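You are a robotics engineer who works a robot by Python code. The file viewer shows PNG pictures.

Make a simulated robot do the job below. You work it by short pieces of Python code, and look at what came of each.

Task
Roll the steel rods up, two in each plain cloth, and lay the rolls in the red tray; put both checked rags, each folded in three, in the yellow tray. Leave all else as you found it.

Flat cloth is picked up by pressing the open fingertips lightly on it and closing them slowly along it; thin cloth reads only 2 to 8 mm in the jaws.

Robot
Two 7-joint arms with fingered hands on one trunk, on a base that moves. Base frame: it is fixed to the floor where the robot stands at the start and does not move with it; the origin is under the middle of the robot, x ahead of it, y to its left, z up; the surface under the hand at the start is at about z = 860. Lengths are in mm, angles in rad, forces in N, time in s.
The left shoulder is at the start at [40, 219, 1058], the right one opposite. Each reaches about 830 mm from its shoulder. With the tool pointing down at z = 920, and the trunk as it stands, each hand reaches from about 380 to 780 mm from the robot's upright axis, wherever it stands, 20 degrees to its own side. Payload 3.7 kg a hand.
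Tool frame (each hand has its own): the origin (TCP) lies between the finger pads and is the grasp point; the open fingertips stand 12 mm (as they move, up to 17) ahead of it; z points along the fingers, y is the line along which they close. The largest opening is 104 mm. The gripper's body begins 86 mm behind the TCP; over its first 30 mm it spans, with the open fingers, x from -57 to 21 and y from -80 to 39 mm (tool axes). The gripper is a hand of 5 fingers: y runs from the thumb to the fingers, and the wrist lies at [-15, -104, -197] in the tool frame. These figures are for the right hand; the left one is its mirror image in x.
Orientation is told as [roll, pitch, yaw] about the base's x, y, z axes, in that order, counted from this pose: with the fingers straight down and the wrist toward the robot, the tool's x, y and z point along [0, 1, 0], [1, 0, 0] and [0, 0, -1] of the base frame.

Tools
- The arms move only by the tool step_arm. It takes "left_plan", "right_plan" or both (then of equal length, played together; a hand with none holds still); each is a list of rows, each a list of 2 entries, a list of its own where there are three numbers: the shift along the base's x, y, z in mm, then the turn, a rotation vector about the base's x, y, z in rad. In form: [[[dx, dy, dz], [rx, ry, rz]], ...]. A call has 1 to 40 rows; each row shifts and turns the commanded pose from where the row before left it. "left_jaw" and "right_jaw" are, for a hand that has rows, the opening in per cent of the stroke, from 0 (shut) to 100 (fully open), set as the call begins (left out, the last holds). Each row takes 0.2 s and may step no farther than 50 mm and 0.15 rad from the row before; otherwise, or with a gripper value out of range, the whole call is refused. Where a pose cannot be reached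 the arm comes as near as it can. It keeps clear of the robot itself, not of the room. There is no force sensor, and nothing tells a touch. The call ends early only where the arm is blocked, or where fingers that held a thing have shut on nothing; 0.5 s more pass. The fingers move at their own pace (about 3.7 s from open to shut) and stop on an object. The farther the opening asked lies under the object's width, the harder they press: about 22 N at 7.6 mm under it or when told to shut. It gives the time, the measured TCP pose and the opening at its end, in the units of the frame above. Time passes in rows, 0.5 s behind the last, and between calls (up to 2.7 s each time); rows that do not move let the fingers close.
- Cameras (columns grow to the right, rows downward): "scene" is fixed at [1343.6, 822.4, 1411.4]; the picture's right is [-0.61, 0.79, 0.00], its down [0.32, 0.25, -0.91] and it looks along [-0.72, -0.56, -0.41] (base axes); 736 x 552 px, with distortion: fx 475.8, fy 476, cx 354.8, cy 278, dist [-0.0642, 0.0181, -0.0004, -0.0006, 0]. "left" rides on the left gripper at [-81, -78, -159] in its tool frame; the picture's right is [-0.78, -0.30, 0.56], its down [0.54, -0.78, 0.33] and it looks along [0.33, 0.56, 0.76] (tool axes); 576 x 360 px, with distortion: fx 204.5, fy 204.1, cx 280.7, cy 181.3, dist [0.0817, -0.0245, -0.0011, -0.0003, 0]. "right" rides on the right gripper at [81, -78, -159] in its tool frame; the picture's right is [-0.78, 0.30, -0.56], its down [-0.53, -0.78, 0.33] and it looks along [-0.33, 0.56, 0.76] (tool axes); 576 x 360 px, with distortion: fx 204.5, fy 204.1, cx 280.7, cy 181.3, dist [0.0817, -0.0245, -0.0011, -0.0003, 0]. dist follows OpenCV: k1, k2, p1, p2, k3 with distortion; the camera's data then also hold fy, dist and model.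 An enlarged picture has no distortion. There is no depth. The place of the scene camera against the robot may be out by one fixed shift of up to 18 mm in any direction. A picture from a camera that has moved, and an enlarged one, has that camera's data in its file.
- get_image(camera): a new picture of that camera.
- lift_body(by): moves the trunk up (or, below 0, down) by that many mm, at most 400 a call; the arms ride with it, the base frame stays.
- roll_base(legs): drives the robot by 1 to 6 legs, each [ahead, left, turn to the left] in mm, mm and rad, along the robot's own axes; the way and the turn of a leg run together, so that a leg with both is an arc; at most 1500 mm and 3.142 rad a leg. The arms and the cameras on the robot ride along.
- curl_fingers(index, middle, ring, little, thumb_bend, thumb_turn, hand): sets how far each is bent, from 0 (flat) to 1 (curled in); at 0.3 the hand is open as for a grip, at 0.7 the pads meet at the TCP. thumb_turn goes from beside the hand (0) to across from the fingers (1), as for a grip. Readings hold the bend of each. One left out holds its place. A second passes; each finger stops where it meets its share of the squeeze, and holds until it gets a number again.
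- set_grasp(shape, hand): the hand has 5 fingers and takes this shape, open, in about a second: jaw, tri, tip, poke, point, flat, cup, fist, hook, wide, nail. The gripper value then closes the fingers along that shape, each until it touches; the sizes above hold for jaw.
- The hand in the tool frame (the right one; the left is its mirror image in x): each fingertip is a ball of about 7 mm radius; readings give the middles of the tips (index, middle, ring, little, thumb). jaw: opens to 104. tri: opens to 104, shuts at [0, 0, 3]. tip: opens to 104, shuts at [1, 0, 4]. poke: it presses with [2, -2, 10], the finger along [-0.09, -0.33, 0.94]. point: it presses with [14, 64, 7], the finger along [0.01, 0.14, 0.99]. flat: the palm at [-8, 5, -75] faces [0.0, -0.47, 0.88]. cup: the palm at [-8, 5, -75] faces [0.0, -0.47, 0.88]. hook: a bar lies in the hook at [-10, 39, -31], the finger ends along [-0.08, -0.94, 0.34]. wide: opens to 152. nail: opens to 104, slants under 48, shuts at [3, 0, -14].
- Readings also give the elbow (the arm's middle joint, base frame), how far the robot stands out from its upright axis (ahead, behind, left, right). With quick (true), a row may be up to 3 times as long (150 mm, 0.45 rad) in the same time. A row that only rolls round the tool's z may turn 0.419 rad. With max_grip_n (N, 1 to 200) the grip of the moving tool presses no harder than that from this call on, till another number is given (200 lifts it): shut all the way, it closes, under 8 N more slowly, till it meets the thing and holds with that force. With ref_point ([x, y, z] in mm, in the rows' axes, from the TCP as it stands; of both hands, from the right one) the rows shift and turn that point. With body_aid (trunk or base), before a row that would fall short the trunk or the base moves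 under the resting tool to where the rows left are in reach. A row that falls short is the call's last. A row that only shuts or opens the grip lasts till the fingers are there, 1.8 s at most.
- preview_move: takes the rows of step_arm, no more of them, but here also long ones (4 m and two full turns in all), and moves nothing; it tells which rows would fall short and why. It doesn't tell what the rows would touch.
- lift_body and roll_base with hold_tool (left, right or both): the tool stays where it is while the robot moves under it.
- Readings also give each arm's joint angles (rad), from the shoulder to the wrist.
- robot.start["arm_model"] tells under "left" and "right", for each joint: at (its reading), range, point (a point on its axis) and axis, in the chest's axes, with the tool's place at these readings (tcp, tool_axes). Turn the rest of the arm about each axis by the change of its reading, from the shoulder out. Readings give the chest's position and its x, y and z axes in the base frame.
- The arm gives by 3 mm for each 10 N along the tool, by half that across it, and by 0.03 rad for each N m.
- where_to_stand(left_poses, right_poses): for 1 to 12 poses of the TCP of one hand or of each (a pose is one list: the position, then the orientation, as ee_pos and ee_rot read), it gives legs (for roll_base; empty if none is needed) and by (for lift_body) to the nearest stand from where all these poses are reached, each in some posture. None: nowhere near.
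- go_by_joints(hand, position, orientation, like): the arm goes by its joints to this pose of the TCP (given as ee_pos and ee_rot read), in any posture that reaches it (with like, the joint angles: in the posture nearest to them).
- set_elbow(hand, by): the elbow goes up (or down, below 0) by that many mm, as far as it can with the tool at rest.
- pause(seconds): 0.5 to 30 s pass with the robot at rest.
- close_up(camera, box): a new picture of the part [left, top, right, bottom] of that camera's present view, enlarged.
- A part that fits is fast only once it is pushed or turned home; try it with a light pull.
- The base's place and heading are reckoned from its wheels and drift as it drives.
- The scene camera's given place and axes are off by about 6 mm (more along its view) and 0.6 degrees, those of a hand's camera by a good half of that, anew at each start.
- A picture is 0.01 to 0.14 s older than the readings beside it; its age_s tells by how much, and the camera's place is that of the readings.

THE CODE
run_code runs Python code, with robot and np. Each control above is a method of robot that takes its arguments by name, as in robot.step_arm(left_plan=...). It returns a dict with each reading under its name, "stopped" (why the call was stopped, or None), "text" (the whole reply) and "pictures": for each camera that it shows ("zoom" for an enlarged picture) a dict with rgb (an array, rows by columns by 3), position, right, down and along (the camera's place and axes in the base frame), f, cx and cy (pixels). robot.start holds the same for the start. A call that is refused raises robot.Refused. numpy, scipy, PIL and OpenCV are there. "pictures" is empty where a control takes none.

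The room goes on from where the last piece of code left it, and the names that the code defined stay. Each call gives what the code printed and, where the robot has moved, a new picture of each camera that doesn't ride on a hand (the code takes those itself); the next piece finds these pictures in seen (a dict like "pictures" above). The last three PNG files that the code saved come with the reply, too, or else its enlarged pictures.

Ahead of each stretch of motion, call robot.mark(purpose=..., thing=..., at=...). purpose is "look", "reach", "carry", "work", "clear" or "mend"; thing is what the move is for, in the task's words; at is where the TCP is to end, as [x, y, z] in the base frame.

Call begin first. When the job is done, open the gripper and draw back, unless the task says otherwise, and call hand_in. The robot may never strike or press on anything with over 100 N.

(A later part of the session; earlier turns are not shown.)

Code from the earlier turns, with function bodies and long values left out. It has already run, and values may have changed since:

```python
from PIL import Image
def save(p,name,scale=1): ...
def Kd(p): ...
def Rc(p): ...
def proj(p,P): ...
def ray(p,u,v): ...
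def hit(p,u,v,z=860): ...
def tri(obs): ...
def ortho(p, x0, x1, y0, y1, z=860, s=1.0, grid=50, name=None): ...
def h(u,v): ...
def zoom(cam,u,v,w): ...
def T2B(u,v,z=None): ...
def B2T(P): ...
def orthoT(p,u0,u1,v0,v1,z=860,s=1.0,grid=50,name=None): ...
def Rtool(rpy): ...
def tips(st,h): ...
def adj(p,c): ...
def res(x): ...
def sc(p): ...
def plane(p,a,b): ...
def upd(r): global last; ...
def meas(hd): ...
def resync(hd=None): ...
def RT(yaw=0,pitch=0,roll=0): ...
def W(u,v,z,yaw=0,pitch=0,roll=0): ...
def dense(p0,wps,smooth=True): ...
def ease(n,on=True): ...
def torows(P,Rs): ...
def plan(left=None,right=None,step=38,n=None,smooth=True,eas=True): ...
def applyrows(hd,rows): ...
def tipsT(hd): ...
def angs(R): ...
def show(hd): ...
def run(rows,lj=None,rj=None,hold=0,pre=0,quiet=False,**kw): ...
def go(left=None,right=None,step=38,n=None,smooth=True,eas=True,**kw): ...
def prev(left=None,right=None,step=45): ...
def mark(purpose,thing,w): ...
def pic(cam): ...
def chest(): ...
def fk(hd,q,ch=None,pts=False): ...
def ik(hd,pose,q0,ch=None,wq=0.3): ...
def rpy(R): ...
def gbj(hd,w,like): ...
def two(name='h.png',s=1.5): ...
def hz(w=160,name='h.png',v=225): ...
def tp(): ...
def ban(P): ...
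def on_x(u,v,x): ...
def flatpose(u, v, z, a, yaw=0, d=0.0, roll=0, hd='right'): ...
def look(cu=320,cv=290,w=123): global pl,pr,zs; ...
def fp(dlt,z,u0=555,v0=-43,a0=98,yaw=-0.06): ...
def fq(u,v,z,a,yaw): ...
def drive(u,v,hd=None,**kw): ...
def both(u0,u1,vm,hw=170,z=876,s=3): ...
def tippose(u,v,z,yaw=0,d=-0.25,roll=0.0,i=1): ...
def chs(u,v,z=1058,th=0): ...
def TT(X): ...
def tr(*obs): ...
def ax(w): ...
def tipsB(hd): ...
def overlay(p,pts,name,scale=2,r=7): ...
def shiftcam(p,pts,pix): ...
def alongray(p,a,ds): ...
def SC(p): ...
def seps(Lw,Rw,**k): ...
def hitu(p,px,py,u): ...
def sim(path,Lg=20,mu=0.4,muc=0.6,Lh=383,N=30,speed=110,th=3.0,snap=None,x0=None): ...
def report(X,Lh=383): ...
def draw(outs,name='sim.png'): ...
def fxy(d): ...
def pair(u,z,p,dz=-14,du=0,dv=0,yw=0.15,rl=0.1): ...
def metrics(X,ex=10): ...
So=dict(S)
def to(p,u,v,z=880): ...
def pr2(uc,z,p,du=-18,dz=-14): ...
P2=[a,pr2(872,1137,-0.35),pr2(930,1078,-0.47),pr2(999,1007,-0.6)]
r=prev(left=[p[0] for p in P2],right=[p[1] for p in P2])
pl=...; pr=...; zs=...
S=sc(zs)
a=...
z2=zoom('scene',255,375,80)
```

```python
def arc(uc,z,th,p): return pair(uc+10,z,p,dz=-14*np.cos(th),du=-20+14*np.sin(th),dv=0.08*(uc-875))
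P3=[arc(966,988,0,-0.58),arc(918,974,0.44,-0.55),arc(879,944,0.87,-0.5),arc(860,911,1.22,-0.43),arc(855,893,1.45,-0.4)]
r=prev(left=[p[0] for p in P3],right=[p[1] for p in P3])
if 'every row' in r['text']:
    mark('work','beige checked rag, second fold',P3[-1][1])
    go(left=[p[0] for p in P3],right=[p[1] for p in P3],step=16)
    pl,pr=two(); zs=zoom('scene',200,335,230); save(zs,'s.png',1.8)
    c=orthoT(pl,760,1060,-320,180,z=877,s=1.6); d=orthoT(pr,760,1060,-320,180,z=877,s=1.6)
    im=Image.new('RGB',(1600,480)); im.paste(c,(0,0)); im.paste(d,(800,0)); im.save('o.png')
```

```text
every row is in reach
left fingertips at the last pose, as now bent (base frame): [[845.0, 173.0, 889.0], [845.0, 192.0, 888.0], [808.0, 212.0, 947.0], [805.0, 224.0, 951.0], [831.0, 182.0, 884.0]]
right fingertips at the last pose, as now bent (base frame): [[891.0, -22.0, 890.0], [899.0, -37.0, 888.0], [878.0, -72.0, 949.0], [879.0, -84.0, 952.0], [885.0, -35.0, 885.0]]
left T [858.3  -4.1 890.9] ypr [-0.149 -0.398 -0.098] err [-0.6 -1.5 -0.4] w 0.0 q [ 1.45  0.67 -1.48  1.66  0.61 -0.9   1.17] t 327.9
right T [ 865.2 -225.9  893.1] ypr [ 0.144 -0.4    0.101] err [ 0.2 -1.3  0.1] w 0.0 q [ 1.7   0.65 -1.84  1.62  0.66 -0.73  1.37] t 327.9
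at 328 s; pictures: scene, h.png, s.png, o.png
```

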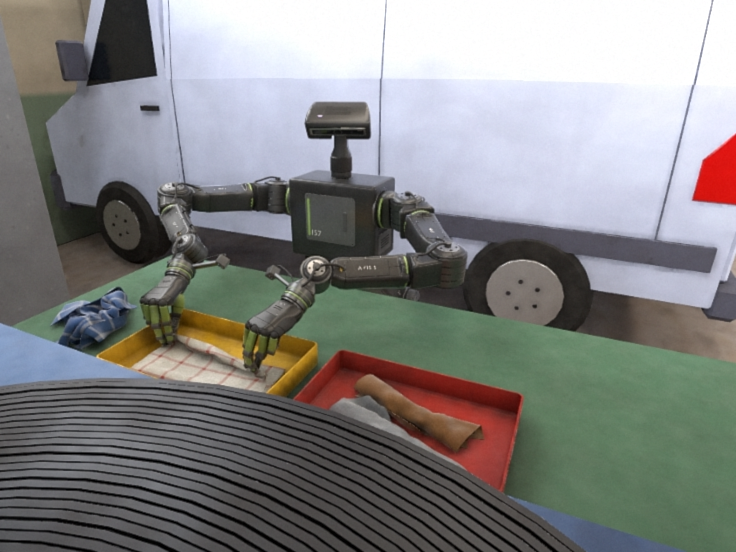

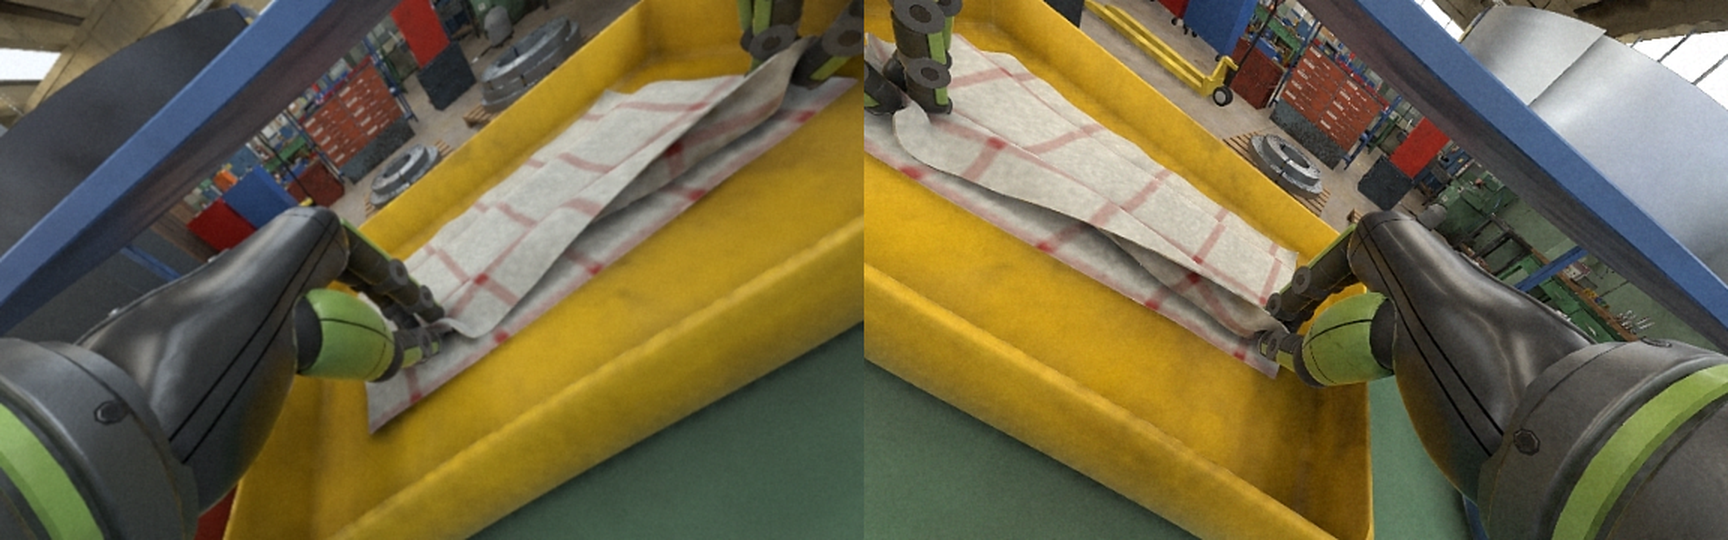

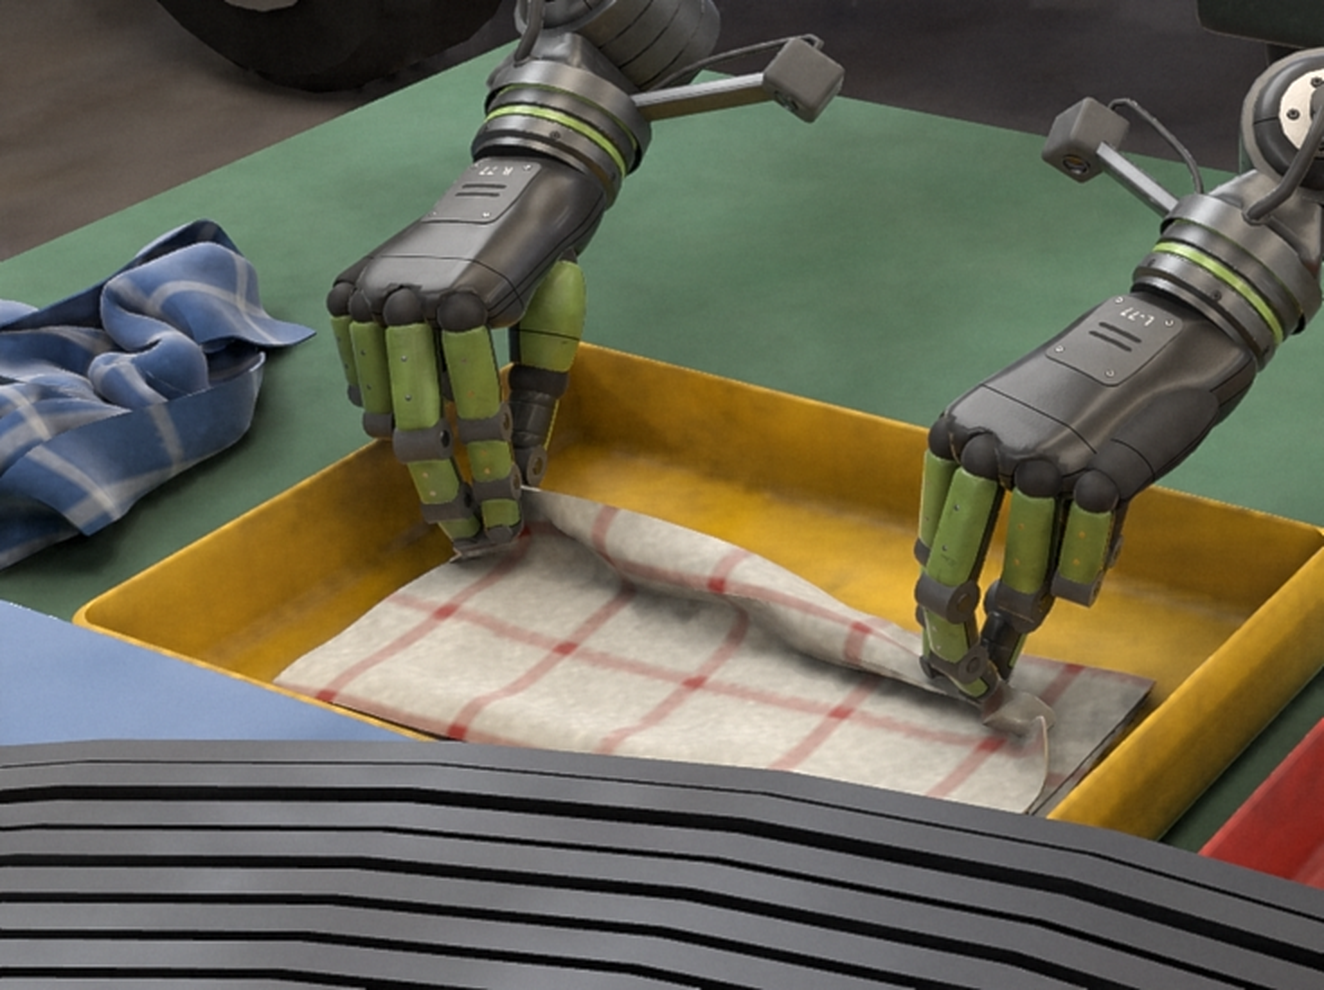

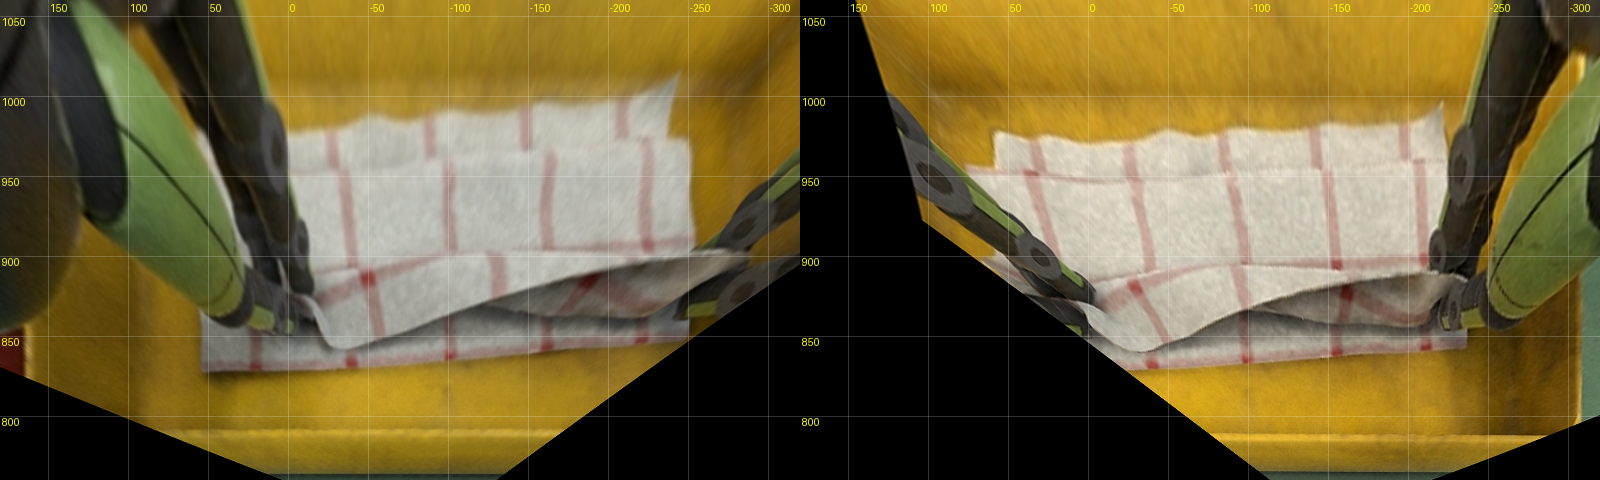

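```python
def arc2(uc,z,th,p): return pair(uc+8,z,p,dz=-14*np.cos(th),du=-16+14*np.sin(th),dv=0.07*(uc-875))
Pa=[arc2(866,935,1.0,-0.45),arc2(905,975,0.45,-0.52),arc2(958,988,0,-0.58),arc2(995,978,-0.3,-0.6),arc2(1003,958,-0.3,-0.6)]
Pb=[arc2(975,962,0,-0.58),arc2(937,956,0.44,-0.55),arc2(904,931,0.87,-0.5),arc2(886,904,1.22,-0.45),arc2(880,891,1.45,-0.42)]
r=prev(left=[p[0] for p in Pa],right=[p[1] for p in Pa])
if 'every row' in r['text']:
    mark('mend','beige checked rag, second fold',Pa[-1][1])
    go(left=[p[0] for p in Pa],right=[p[1] for p in Pa],step=18)
    pl,pr=two('h0.png')
    mark('work','beige checked rag, second fold',Pb[-1][1])
    go(left=[p[0] for p in Pb],right=[p[1] for p in Pb],step=16)
    pl,pr=pic('left'),pic('right'); zs=zoom('scene',200,335,230); save(zs,'s.png',1.8)
    c=orthoT(pl,760,1060,-320,180,z=877,s=1.6); d=orthoT(pr,760,1060,-320,180,z=877,s=1.6)
    im=Image.new('RGB',(1600,480)); im.paste(c,(0,0)); im.paste(d,(800,0)); im.save('o.png')
```

```text
every row is in reach
left fingertips at the last pose, as now bent (base frame): [[972.0, 212.0, 944.0], [973.0, 231.0, 943.0], [924.0, 250.0, 994.0], [921.0, 262.0, 997.0], [960.0, 222.0, 936.0]]
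right fingertips at the last pose, as now bent (base frame): [[1032.0, 20.0, 956.0], [1040.0, 6.0, 954.0], [1008.0, -34.0, 1007.0], [1009.0, -47.0, 1009.0], [1027.0, 8.0, 948.0]]
left T [990.5   6.4 944.3] ypr [-0.151 -0.595 -0.1  ] err [-0.3 -1.6 -0.3] w 0.0 q [ 1.49  0.44 -1.44  1.07  0.67 -0.54  0.93] t 331.2
right T [1011.6 -214.9  957.6] ypr [ 0.148 -0.6    0.103] err [ 0.6 -0.9 -0.4] w 0.0 q [ 1.68  0.3  -1.83  0.86  0.91 -0.36  1.04] t 331.2
left T [886.1  -2.4 889.6] ypr [-0.153 -0.419 -0.098] err [ 0.3 -1.7  0.3] w 0.0 q [ 1.44  0.63 -1.48  1.54  0.62 -0.83  1.12] t 334.2
right T [ 887.7 -223.2  890.6] ypr [ 0.146 -0.42   0.098] err [-0.3 -0.5 -0.4] w 0.0 q [ 1.67  0.6  -1.82  1.52  0.66 -0.68  1.34] t 334.2
at 334 s; pictures: scene, h0.png, s.png, o.png
```

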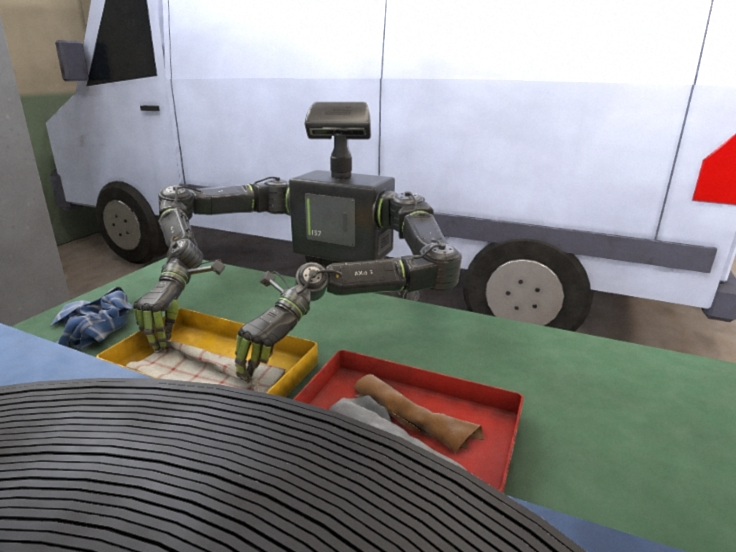

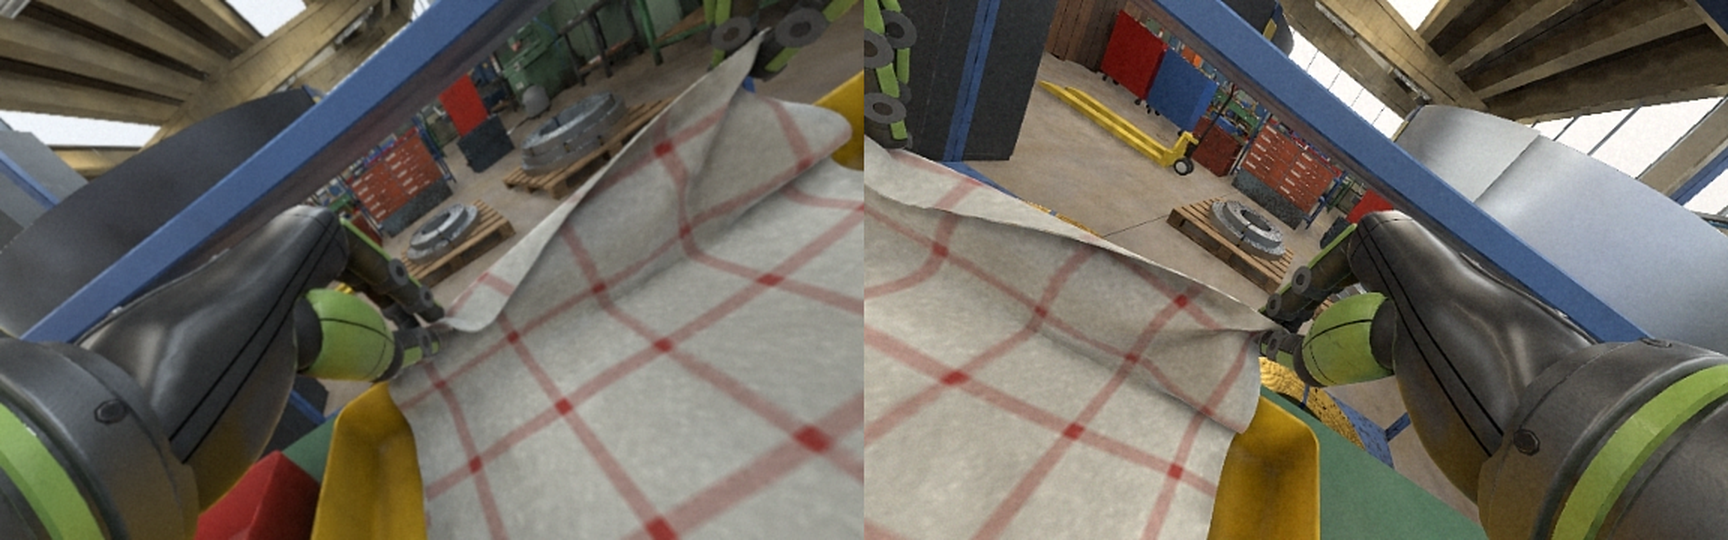

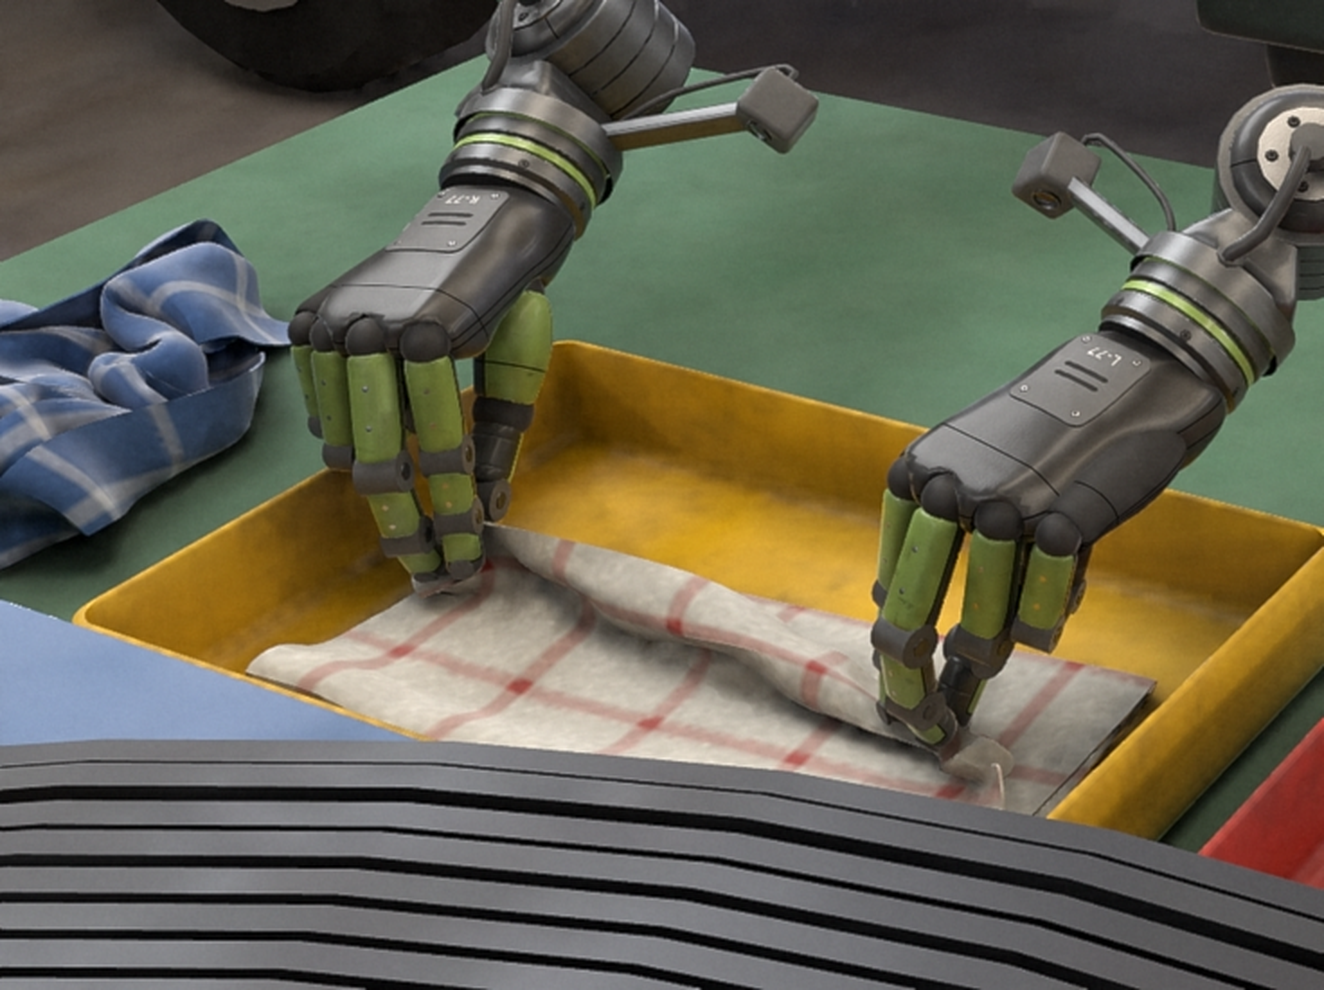

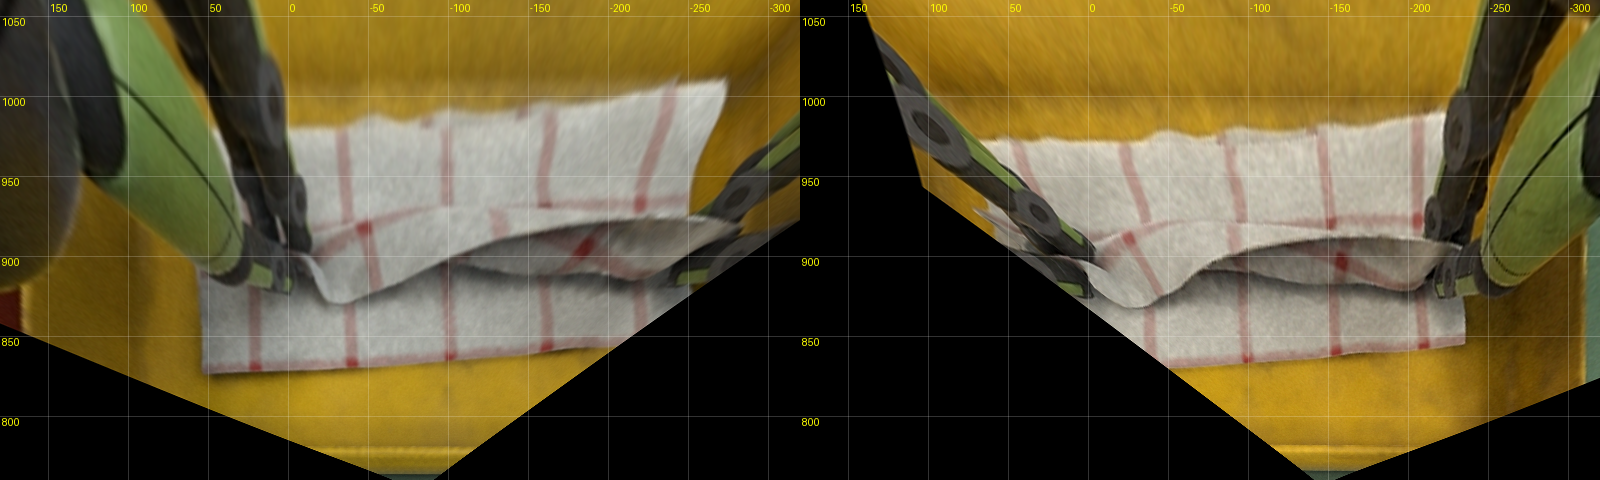

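```python
l=W(865,-2,887,-0.15,-0.45,-0.1); r_=W(863,-225,887,0.15,-0.45,0.1)
mark('work','beige checked rag, lay the top edge on the first fold',r_)
go(left=[l],right=[r_],n=4)
l1=W(861,-2,890,-0.15,-0.45,-0.1); r1=W(859,-225,890,0.15,-0.45,0.1)
l2=W(835,3,920,-0.15,-0.4,-0.1); r2=W(833,-230,920,0.15,-0.4,0.1)
l3=W(800,20,1010,-0.1,-0.1,-0.05); r3=W(800,-250,1010,0.1,-0.1,0.05)
mark('clear','beige checked rag',r3)
go(left=[l1],right=[r1],n=2,hold=1,lj=18,rj=18)
go(left=[l2,l3],right=[r2,r3],step=26,lj=45,rj=45)
pl,pr=pic('left'),pic('right'); zs=zoom('scene',200,345,200); save(zs,'s.png',1.8)
c=orthoT(pl,760,1060,-320,180,z=875,s=1.6); d=orthoT(pr,760,1060,-320,180,z=875,s=1.6)
im=Image.new('RGB',(1600,480)); im.paste(c,(0,0)); im.paste(d,(800,0)); im.save('o.png'); two();
```

```text
left T [864.2  -4.2 888.7] ypr [-0.153 -0.447 -0.103] err [-0.8 -2.2  1.7] w 0.0 q [ 1.41  0.68 -1.46  1.66  0.53 -0.87  1.19] t 335.4
right T [ 862.1 -224.9  887.4] ypr [ 0.142 -0.444  0.105] err [-0.9  0.1  0.4] w 0.0 q [ 1.64  0.67 -1.79  1.66  0.55 -0.74  1.42] t 335.4
left T [860.7  -3.3 890.4] ypr [-0.154 -0.452 -0.097] err [-0.3 -1.3  0.4] w 20.5 q [ 1.4   0.69 -1.46  1.68  0.52 -0.88  1.2 ] t 336.5
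right T [ 859.3 -225.6  889.6] ypr [ 0.142 -0.444  0.105] err [ 0.3 -0.6 -0.4] w 19.4 q [ 1.64  0.68 -1.79  1.67  0.55 -0.76  1.41] t 336.5
left T [ 799.5   19.  1009.5] ypr [-0.105 -0.098 -0.047] err [-0.5 -1.  -0.5] w 47.5 q [ 1.76  0.65 -1.39  1.63  1.19 -1.35  0.92] t 338.1
right T [ 800.1 -250.4 1010.1] ypr [ 0.102 -0.099  0.056] err [ 0.1 -0.4  0.1] w 46.0 q [ 2.02  0.66 -1.76  1.62  1.38 -1.11  0.95] t 338.1
at 338 s; pictures: scene, s.png, o.png, h.png
```

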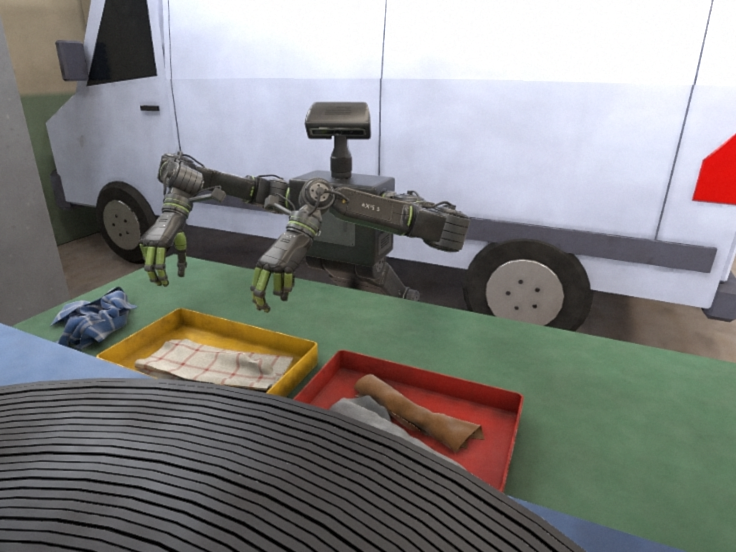

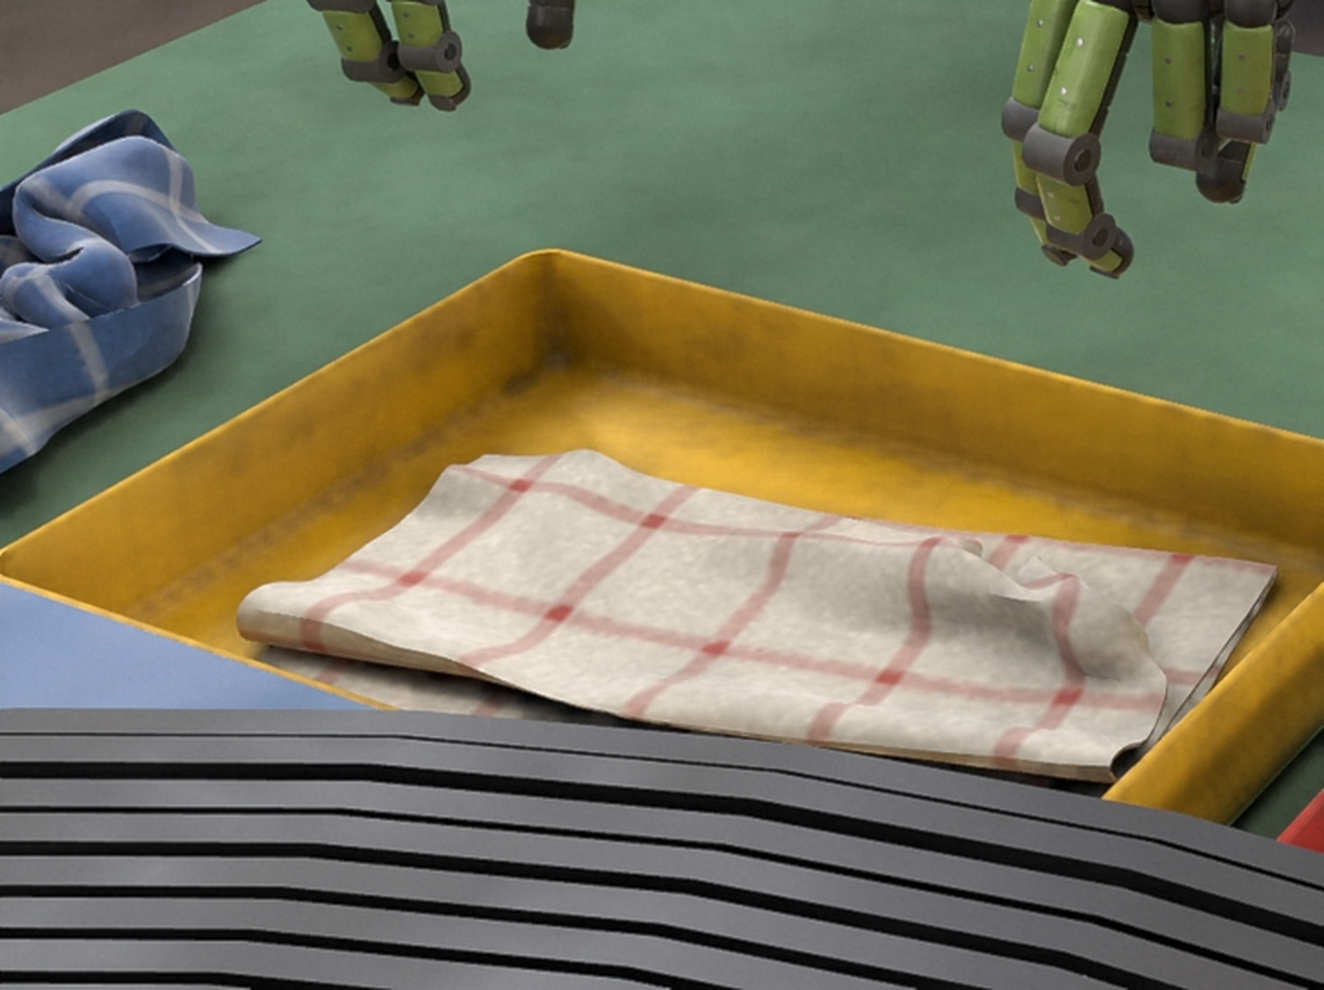

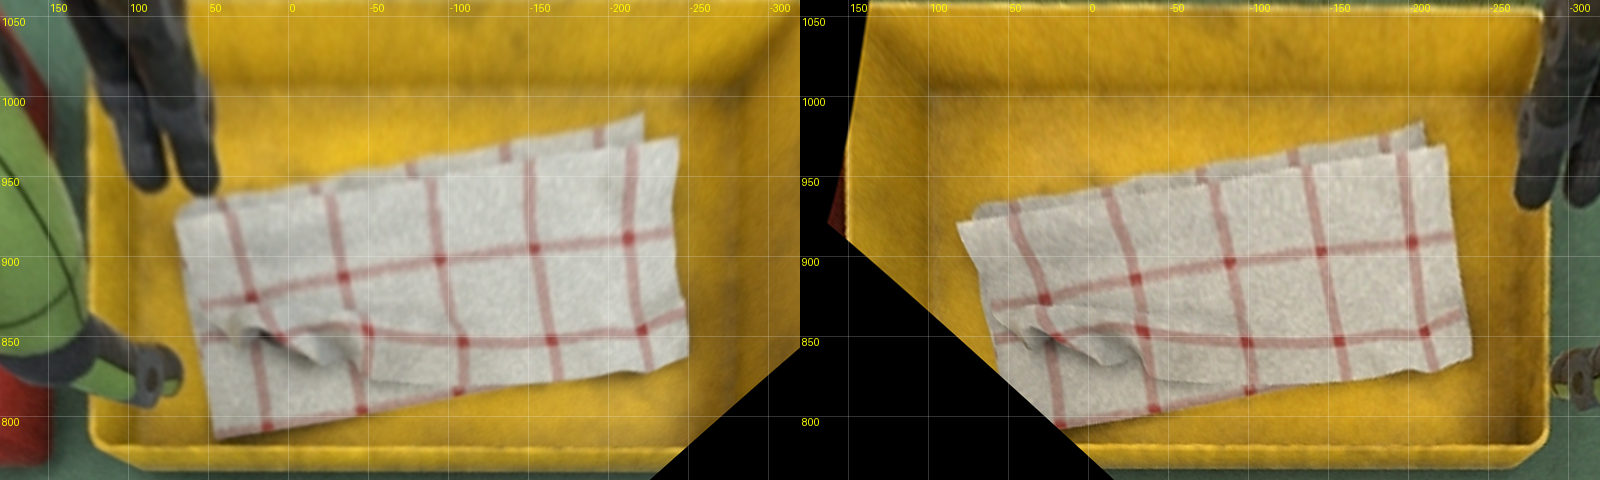

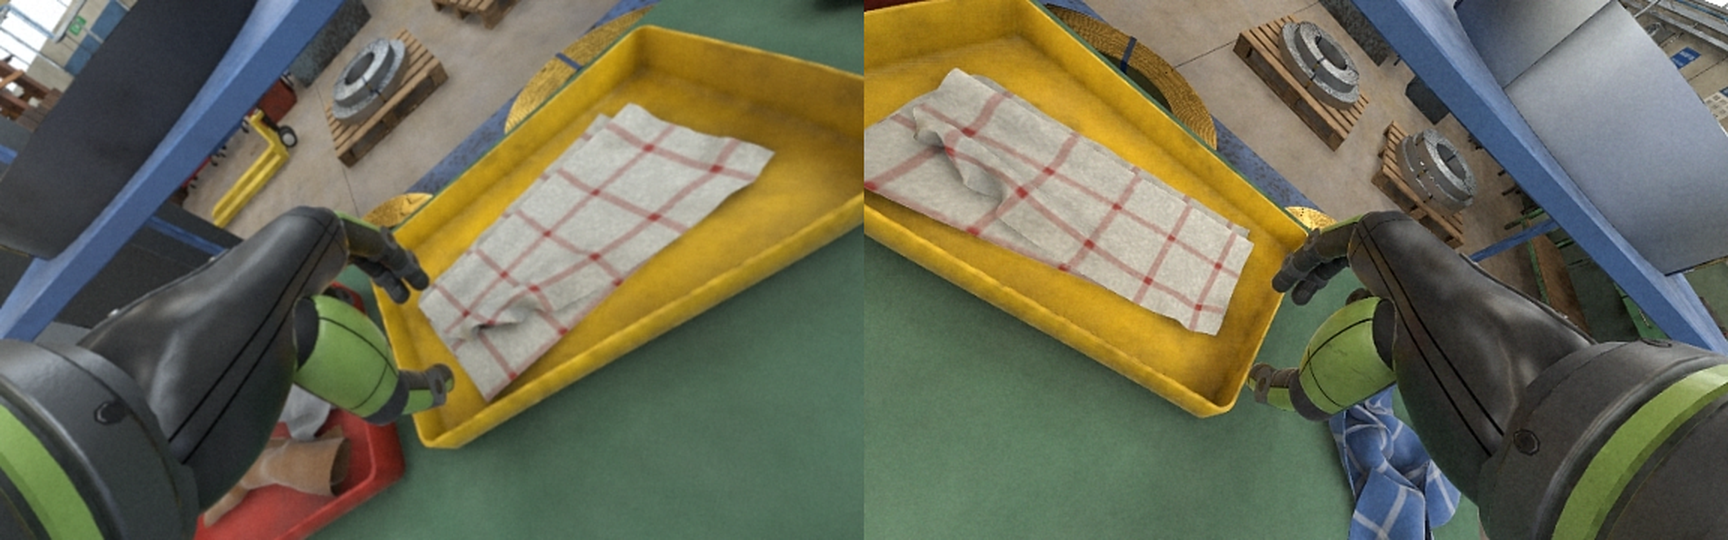

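```python
X=T2B(850,5,882)
uv=proj(pl,X)[0]; zl=zoom('left',uv[0],uv[1],130); save(zl,'zl.png',2)
uv=proj(pr,X)[0]; zr=zoom('right',uv[0],uv[1],130); save(zr,'zr.png',2)
uv=proj(pic('scene'),X)[0]; zs=zoom('scene',uv[0],uv[1],75); save(zs,'s.png',1.6)
```

```text
at 338 s; pictures: zl.png, zr.png, s.png
```

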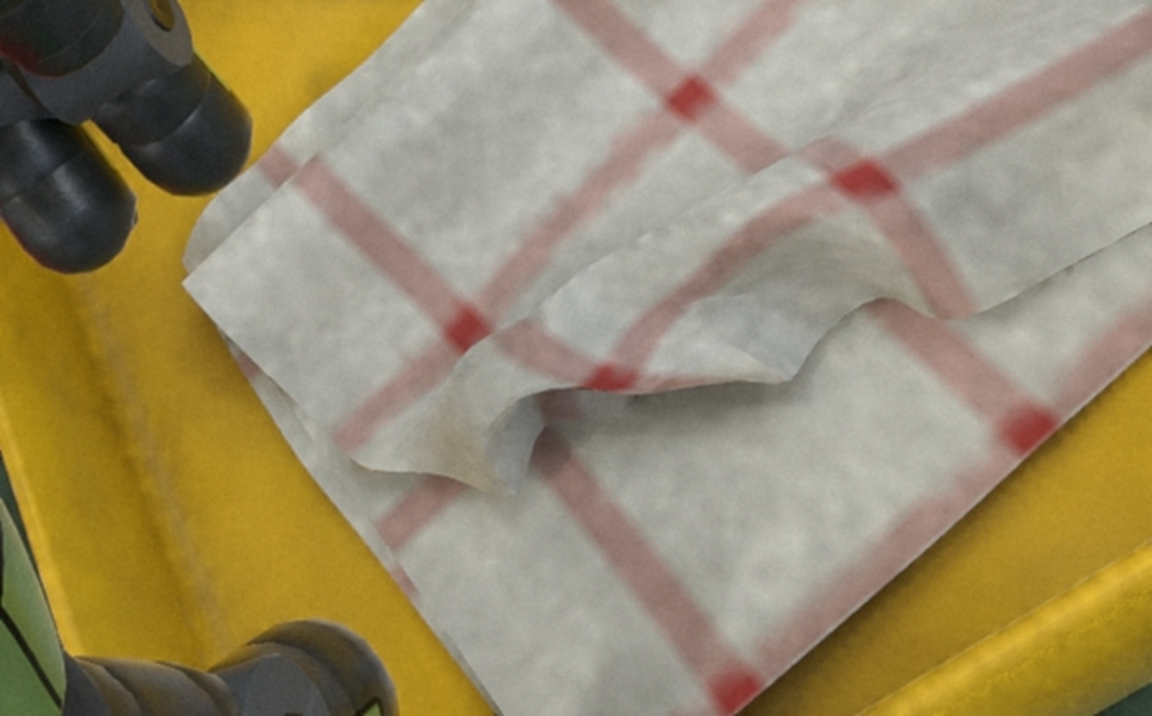

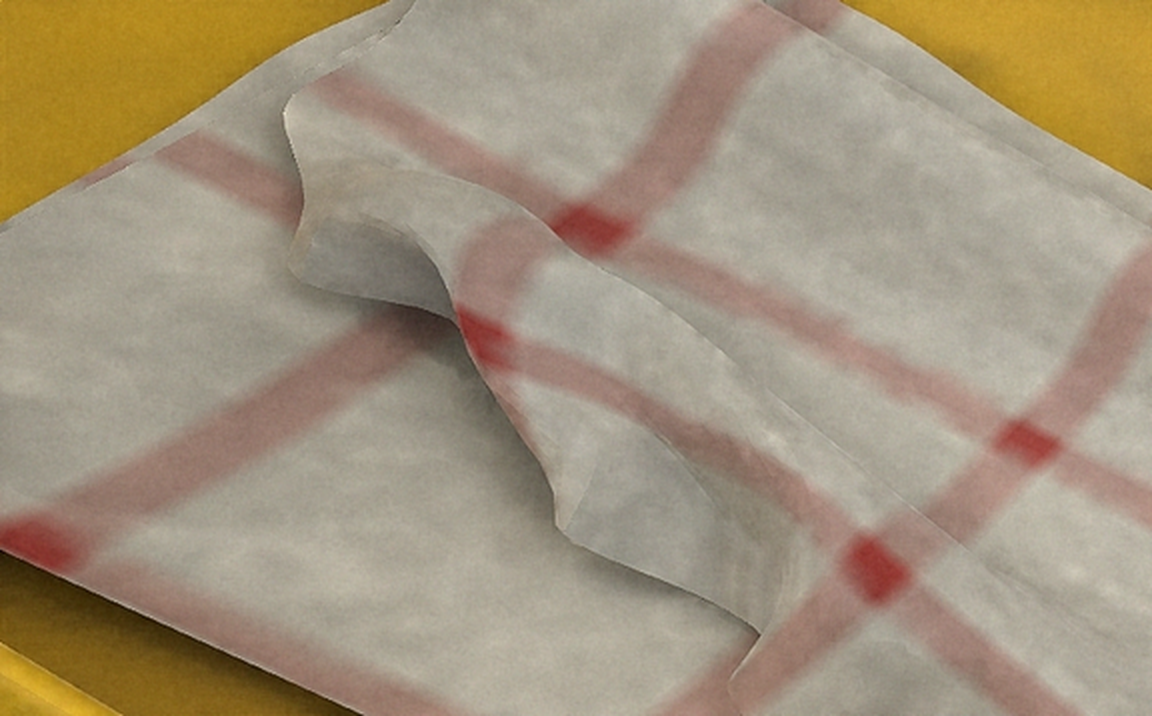

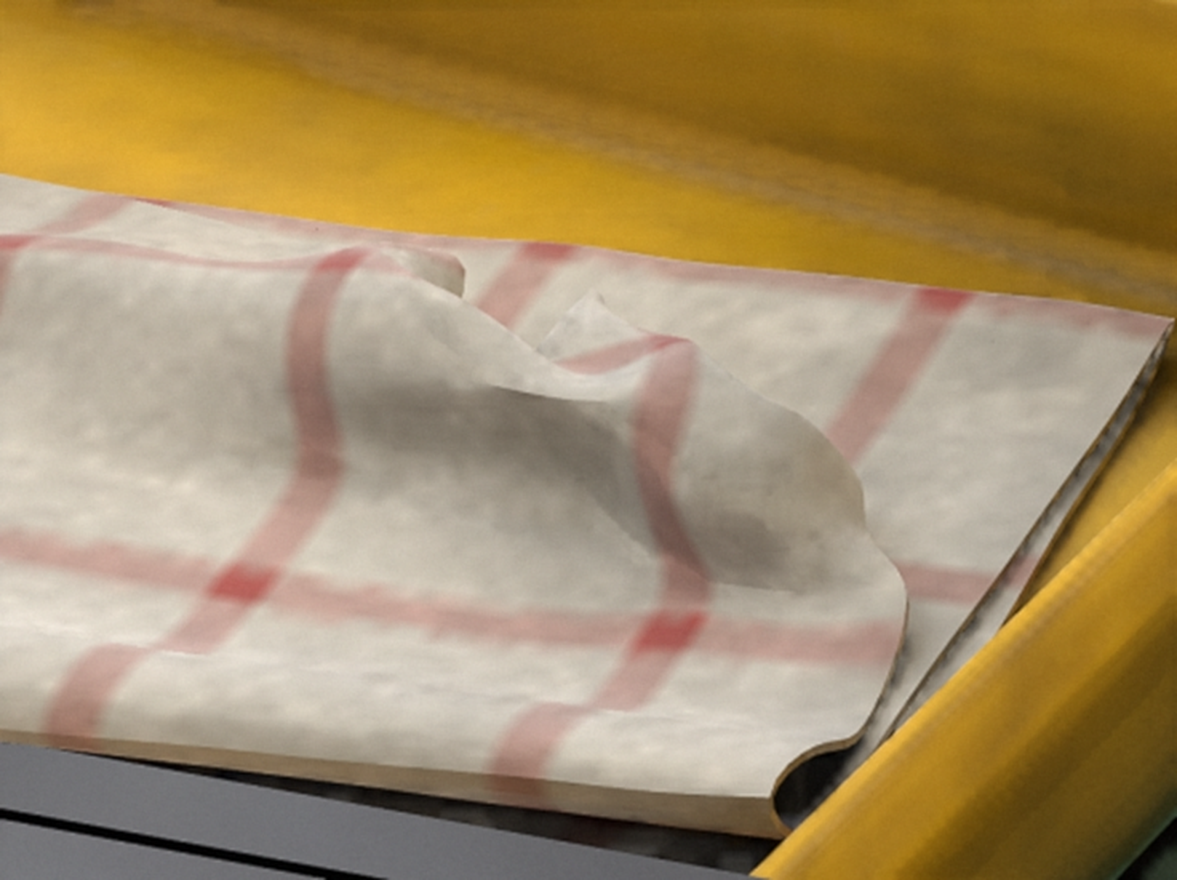

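```python
So=dict(sc(zs)); So['position']=So['position']-np.r_[T2B(4,4),0]
F={'x51':((605,378),(485,337),(680,343)),'Hf':((790,380),(562,528),(597,295)),'Sf':((508,493),(292,270),None),'x41':((865,178),(878,570),(345,258)),'x52':((466,327),(592,228),(670,631)),'x42':((688,97),(1027,442),(240,582)),'x55':((735,692),(40,543),(945,298)),'hem4':((958,315),(738,690),None),'side2':((342,440),(322,88),(897,645)),'bend':((358,462),(287,108),None),'f2L':((185,285),None,(772,797))}
for n,(a,b,c) in F.items():
    o=[(zl,a[0]/2,a[1]/2)]+([(zr,b[0]/2,b[1]/2)] if b else [])
    print(n,tr(*o) if b else '',tr(*o,(So,c[0]/1.6,c[1]/1.6)) if c else '')
```

```text
x51 (array([836.6,   0.9, 899.6]), array([0.1, 0.1])) (array([838.2,   4.8, 894.1]), array([3.2, 1.2, 4. ]))
Hf (array([821.3, -22.7, 896.8]), array([0.7, 0.7])) (array([824.4, -18.3, 887.8]), array([3.7, 1.9, 3.6]))
Sf (array([835.6,  27. , 887.4]), array([0.2, 0.2])) 
x41 (array([838.2, -49.7, 903. ]), array([0.1, 0.1])) (array([840.8, -46.3, 895.6]), array([3.7, 1.3, 4.1]))
x52 (array([868.4,  20.5, 883.3]), array([0.1, 0.1])) (array([871.1,  25.1, 876.7]), array([3.4, 1. , 4. ]))
x42 (array([880.1, -35. , 884.2]), array([0.2, 0.2])) (array([884. , -31.3, 876.4]), array([3.6, 0.9, 3.8]))
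x55 (array([791.3,  11.4, 882.9]), array([0.8, 0.8])) (array([792.4,  15.2, 877. ]), array([2.6, 1.7, 2.9]))
hem4 (array([817.6, -48.2, 892.6]), array([1., 1.])) 
side2 (array([861.8,  50. , 885.7]), array([0.7, 0.7])) (array([864.6,  55.2, 879.2]), array([3.5, 0.3, 3.6]))
bend (array([856.5,  49.1, 885.4]), array([0.6, 0.6])) 
f2L  (array([907.4,  67.6, 889. ]), array([3.3, 3.3]))
at 338 s; pictures: none, as the robot has not moved
```

```python
ya,pi_=-0.25,0.03
Pa=[W(862,0,950,ya,0,-0.03),W(880,-4,905,ya,pi_,0),W(872,-3,892,ya,pi_,0)]
Pb=[W(845,5,890.5,ya,pi_,0),W(816,13,890,ya,pi_,0),W(810,16,905,ya,pi_,0),W(800,22,1000,-0.1,-0.1,-0.05)]
r=prev(left=Pa+Pb)
if 'every row' in r['text']:
    mark('mend','beige checked rag, smooth its top corner',Pb[1])
    go(left=Pa,step=22,lj=0,max_grip_n=10)
    go(left=Pb[:2],step=12); tp()
    mark('clear','beige checked rag',Pb[-1])
    go(left=Pb[2:],step=28,lj=45)
    pl,pr=pic('left'),pic('right'); zs=zoom('scene',200,345,200); save(zs,'s.png',1.8)
    c=orthoT(pl,760,1060,-320,180,z=875,s=1.6); d=orthoT(pr,760,1060,-320,180,z=875,s=1.6)
    im=Image.new('RGB',(1600,480)); im.paste(c,(0,0)); im.paste(d,(800,0)); im.save('o.png')
    uv=proj(pl,T2B(835,10,880))[0]; zl=zoom('left',uv[0],uv[1],150); save(zl,'zl.png',2)
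```

```text
every row is in reach
left fingertips at the last pose, as now bent (base frame): [[809.0, 189.0, 998.0], [806.0, 206.0, 999.0], [761.0, 219.0, 1054.0], [758.0, 230.0, 1059.0], [745.0, 189.0, 995.0]]
left T [871.7  -5.1 892. ] ypr [-0.25   0.031 -0.002] err [-0.3 -2.1  0. ] w 0.0 q [ 1.58  0.43 -1.46  1.18  1.22 -1.14  0.56] t 340.3
left T [815.7  10.7 889.8] ypr [-0.25   0.031 -0.002] err [-0.3 -2.3 -0.2] w 0.0 q [ 1.57  0.6  -1.46  1.51  1.17 -1.2   0.73] t 341.8
left [[811.9, 1.0, 887.1], [817.8, 18.8, 885.7], [809.6, 11.7, 886.2]] [0.71, 0.71, 1.0, 1.0, 0.7, 1.0]
right [[829.3, -238.1, 1009.1], [831.6, -257.1, 1008.1], [769.7, -253.6, 1003.8]] [0.52, 0.52, 0.95, 0.96, 0.53, 1.0]
left T [ 799.3   20.2 1000.1] ypr [-0.097 -0.098 -0.054] err [-0.7 -1.8  0.1] w 46.9 q [ 1.74  0.66 -1.38  1.65  1.17 -1.35  0.93] t 343.3
at 343 s; pictures: scene, s.png, o.png, zl.png
```

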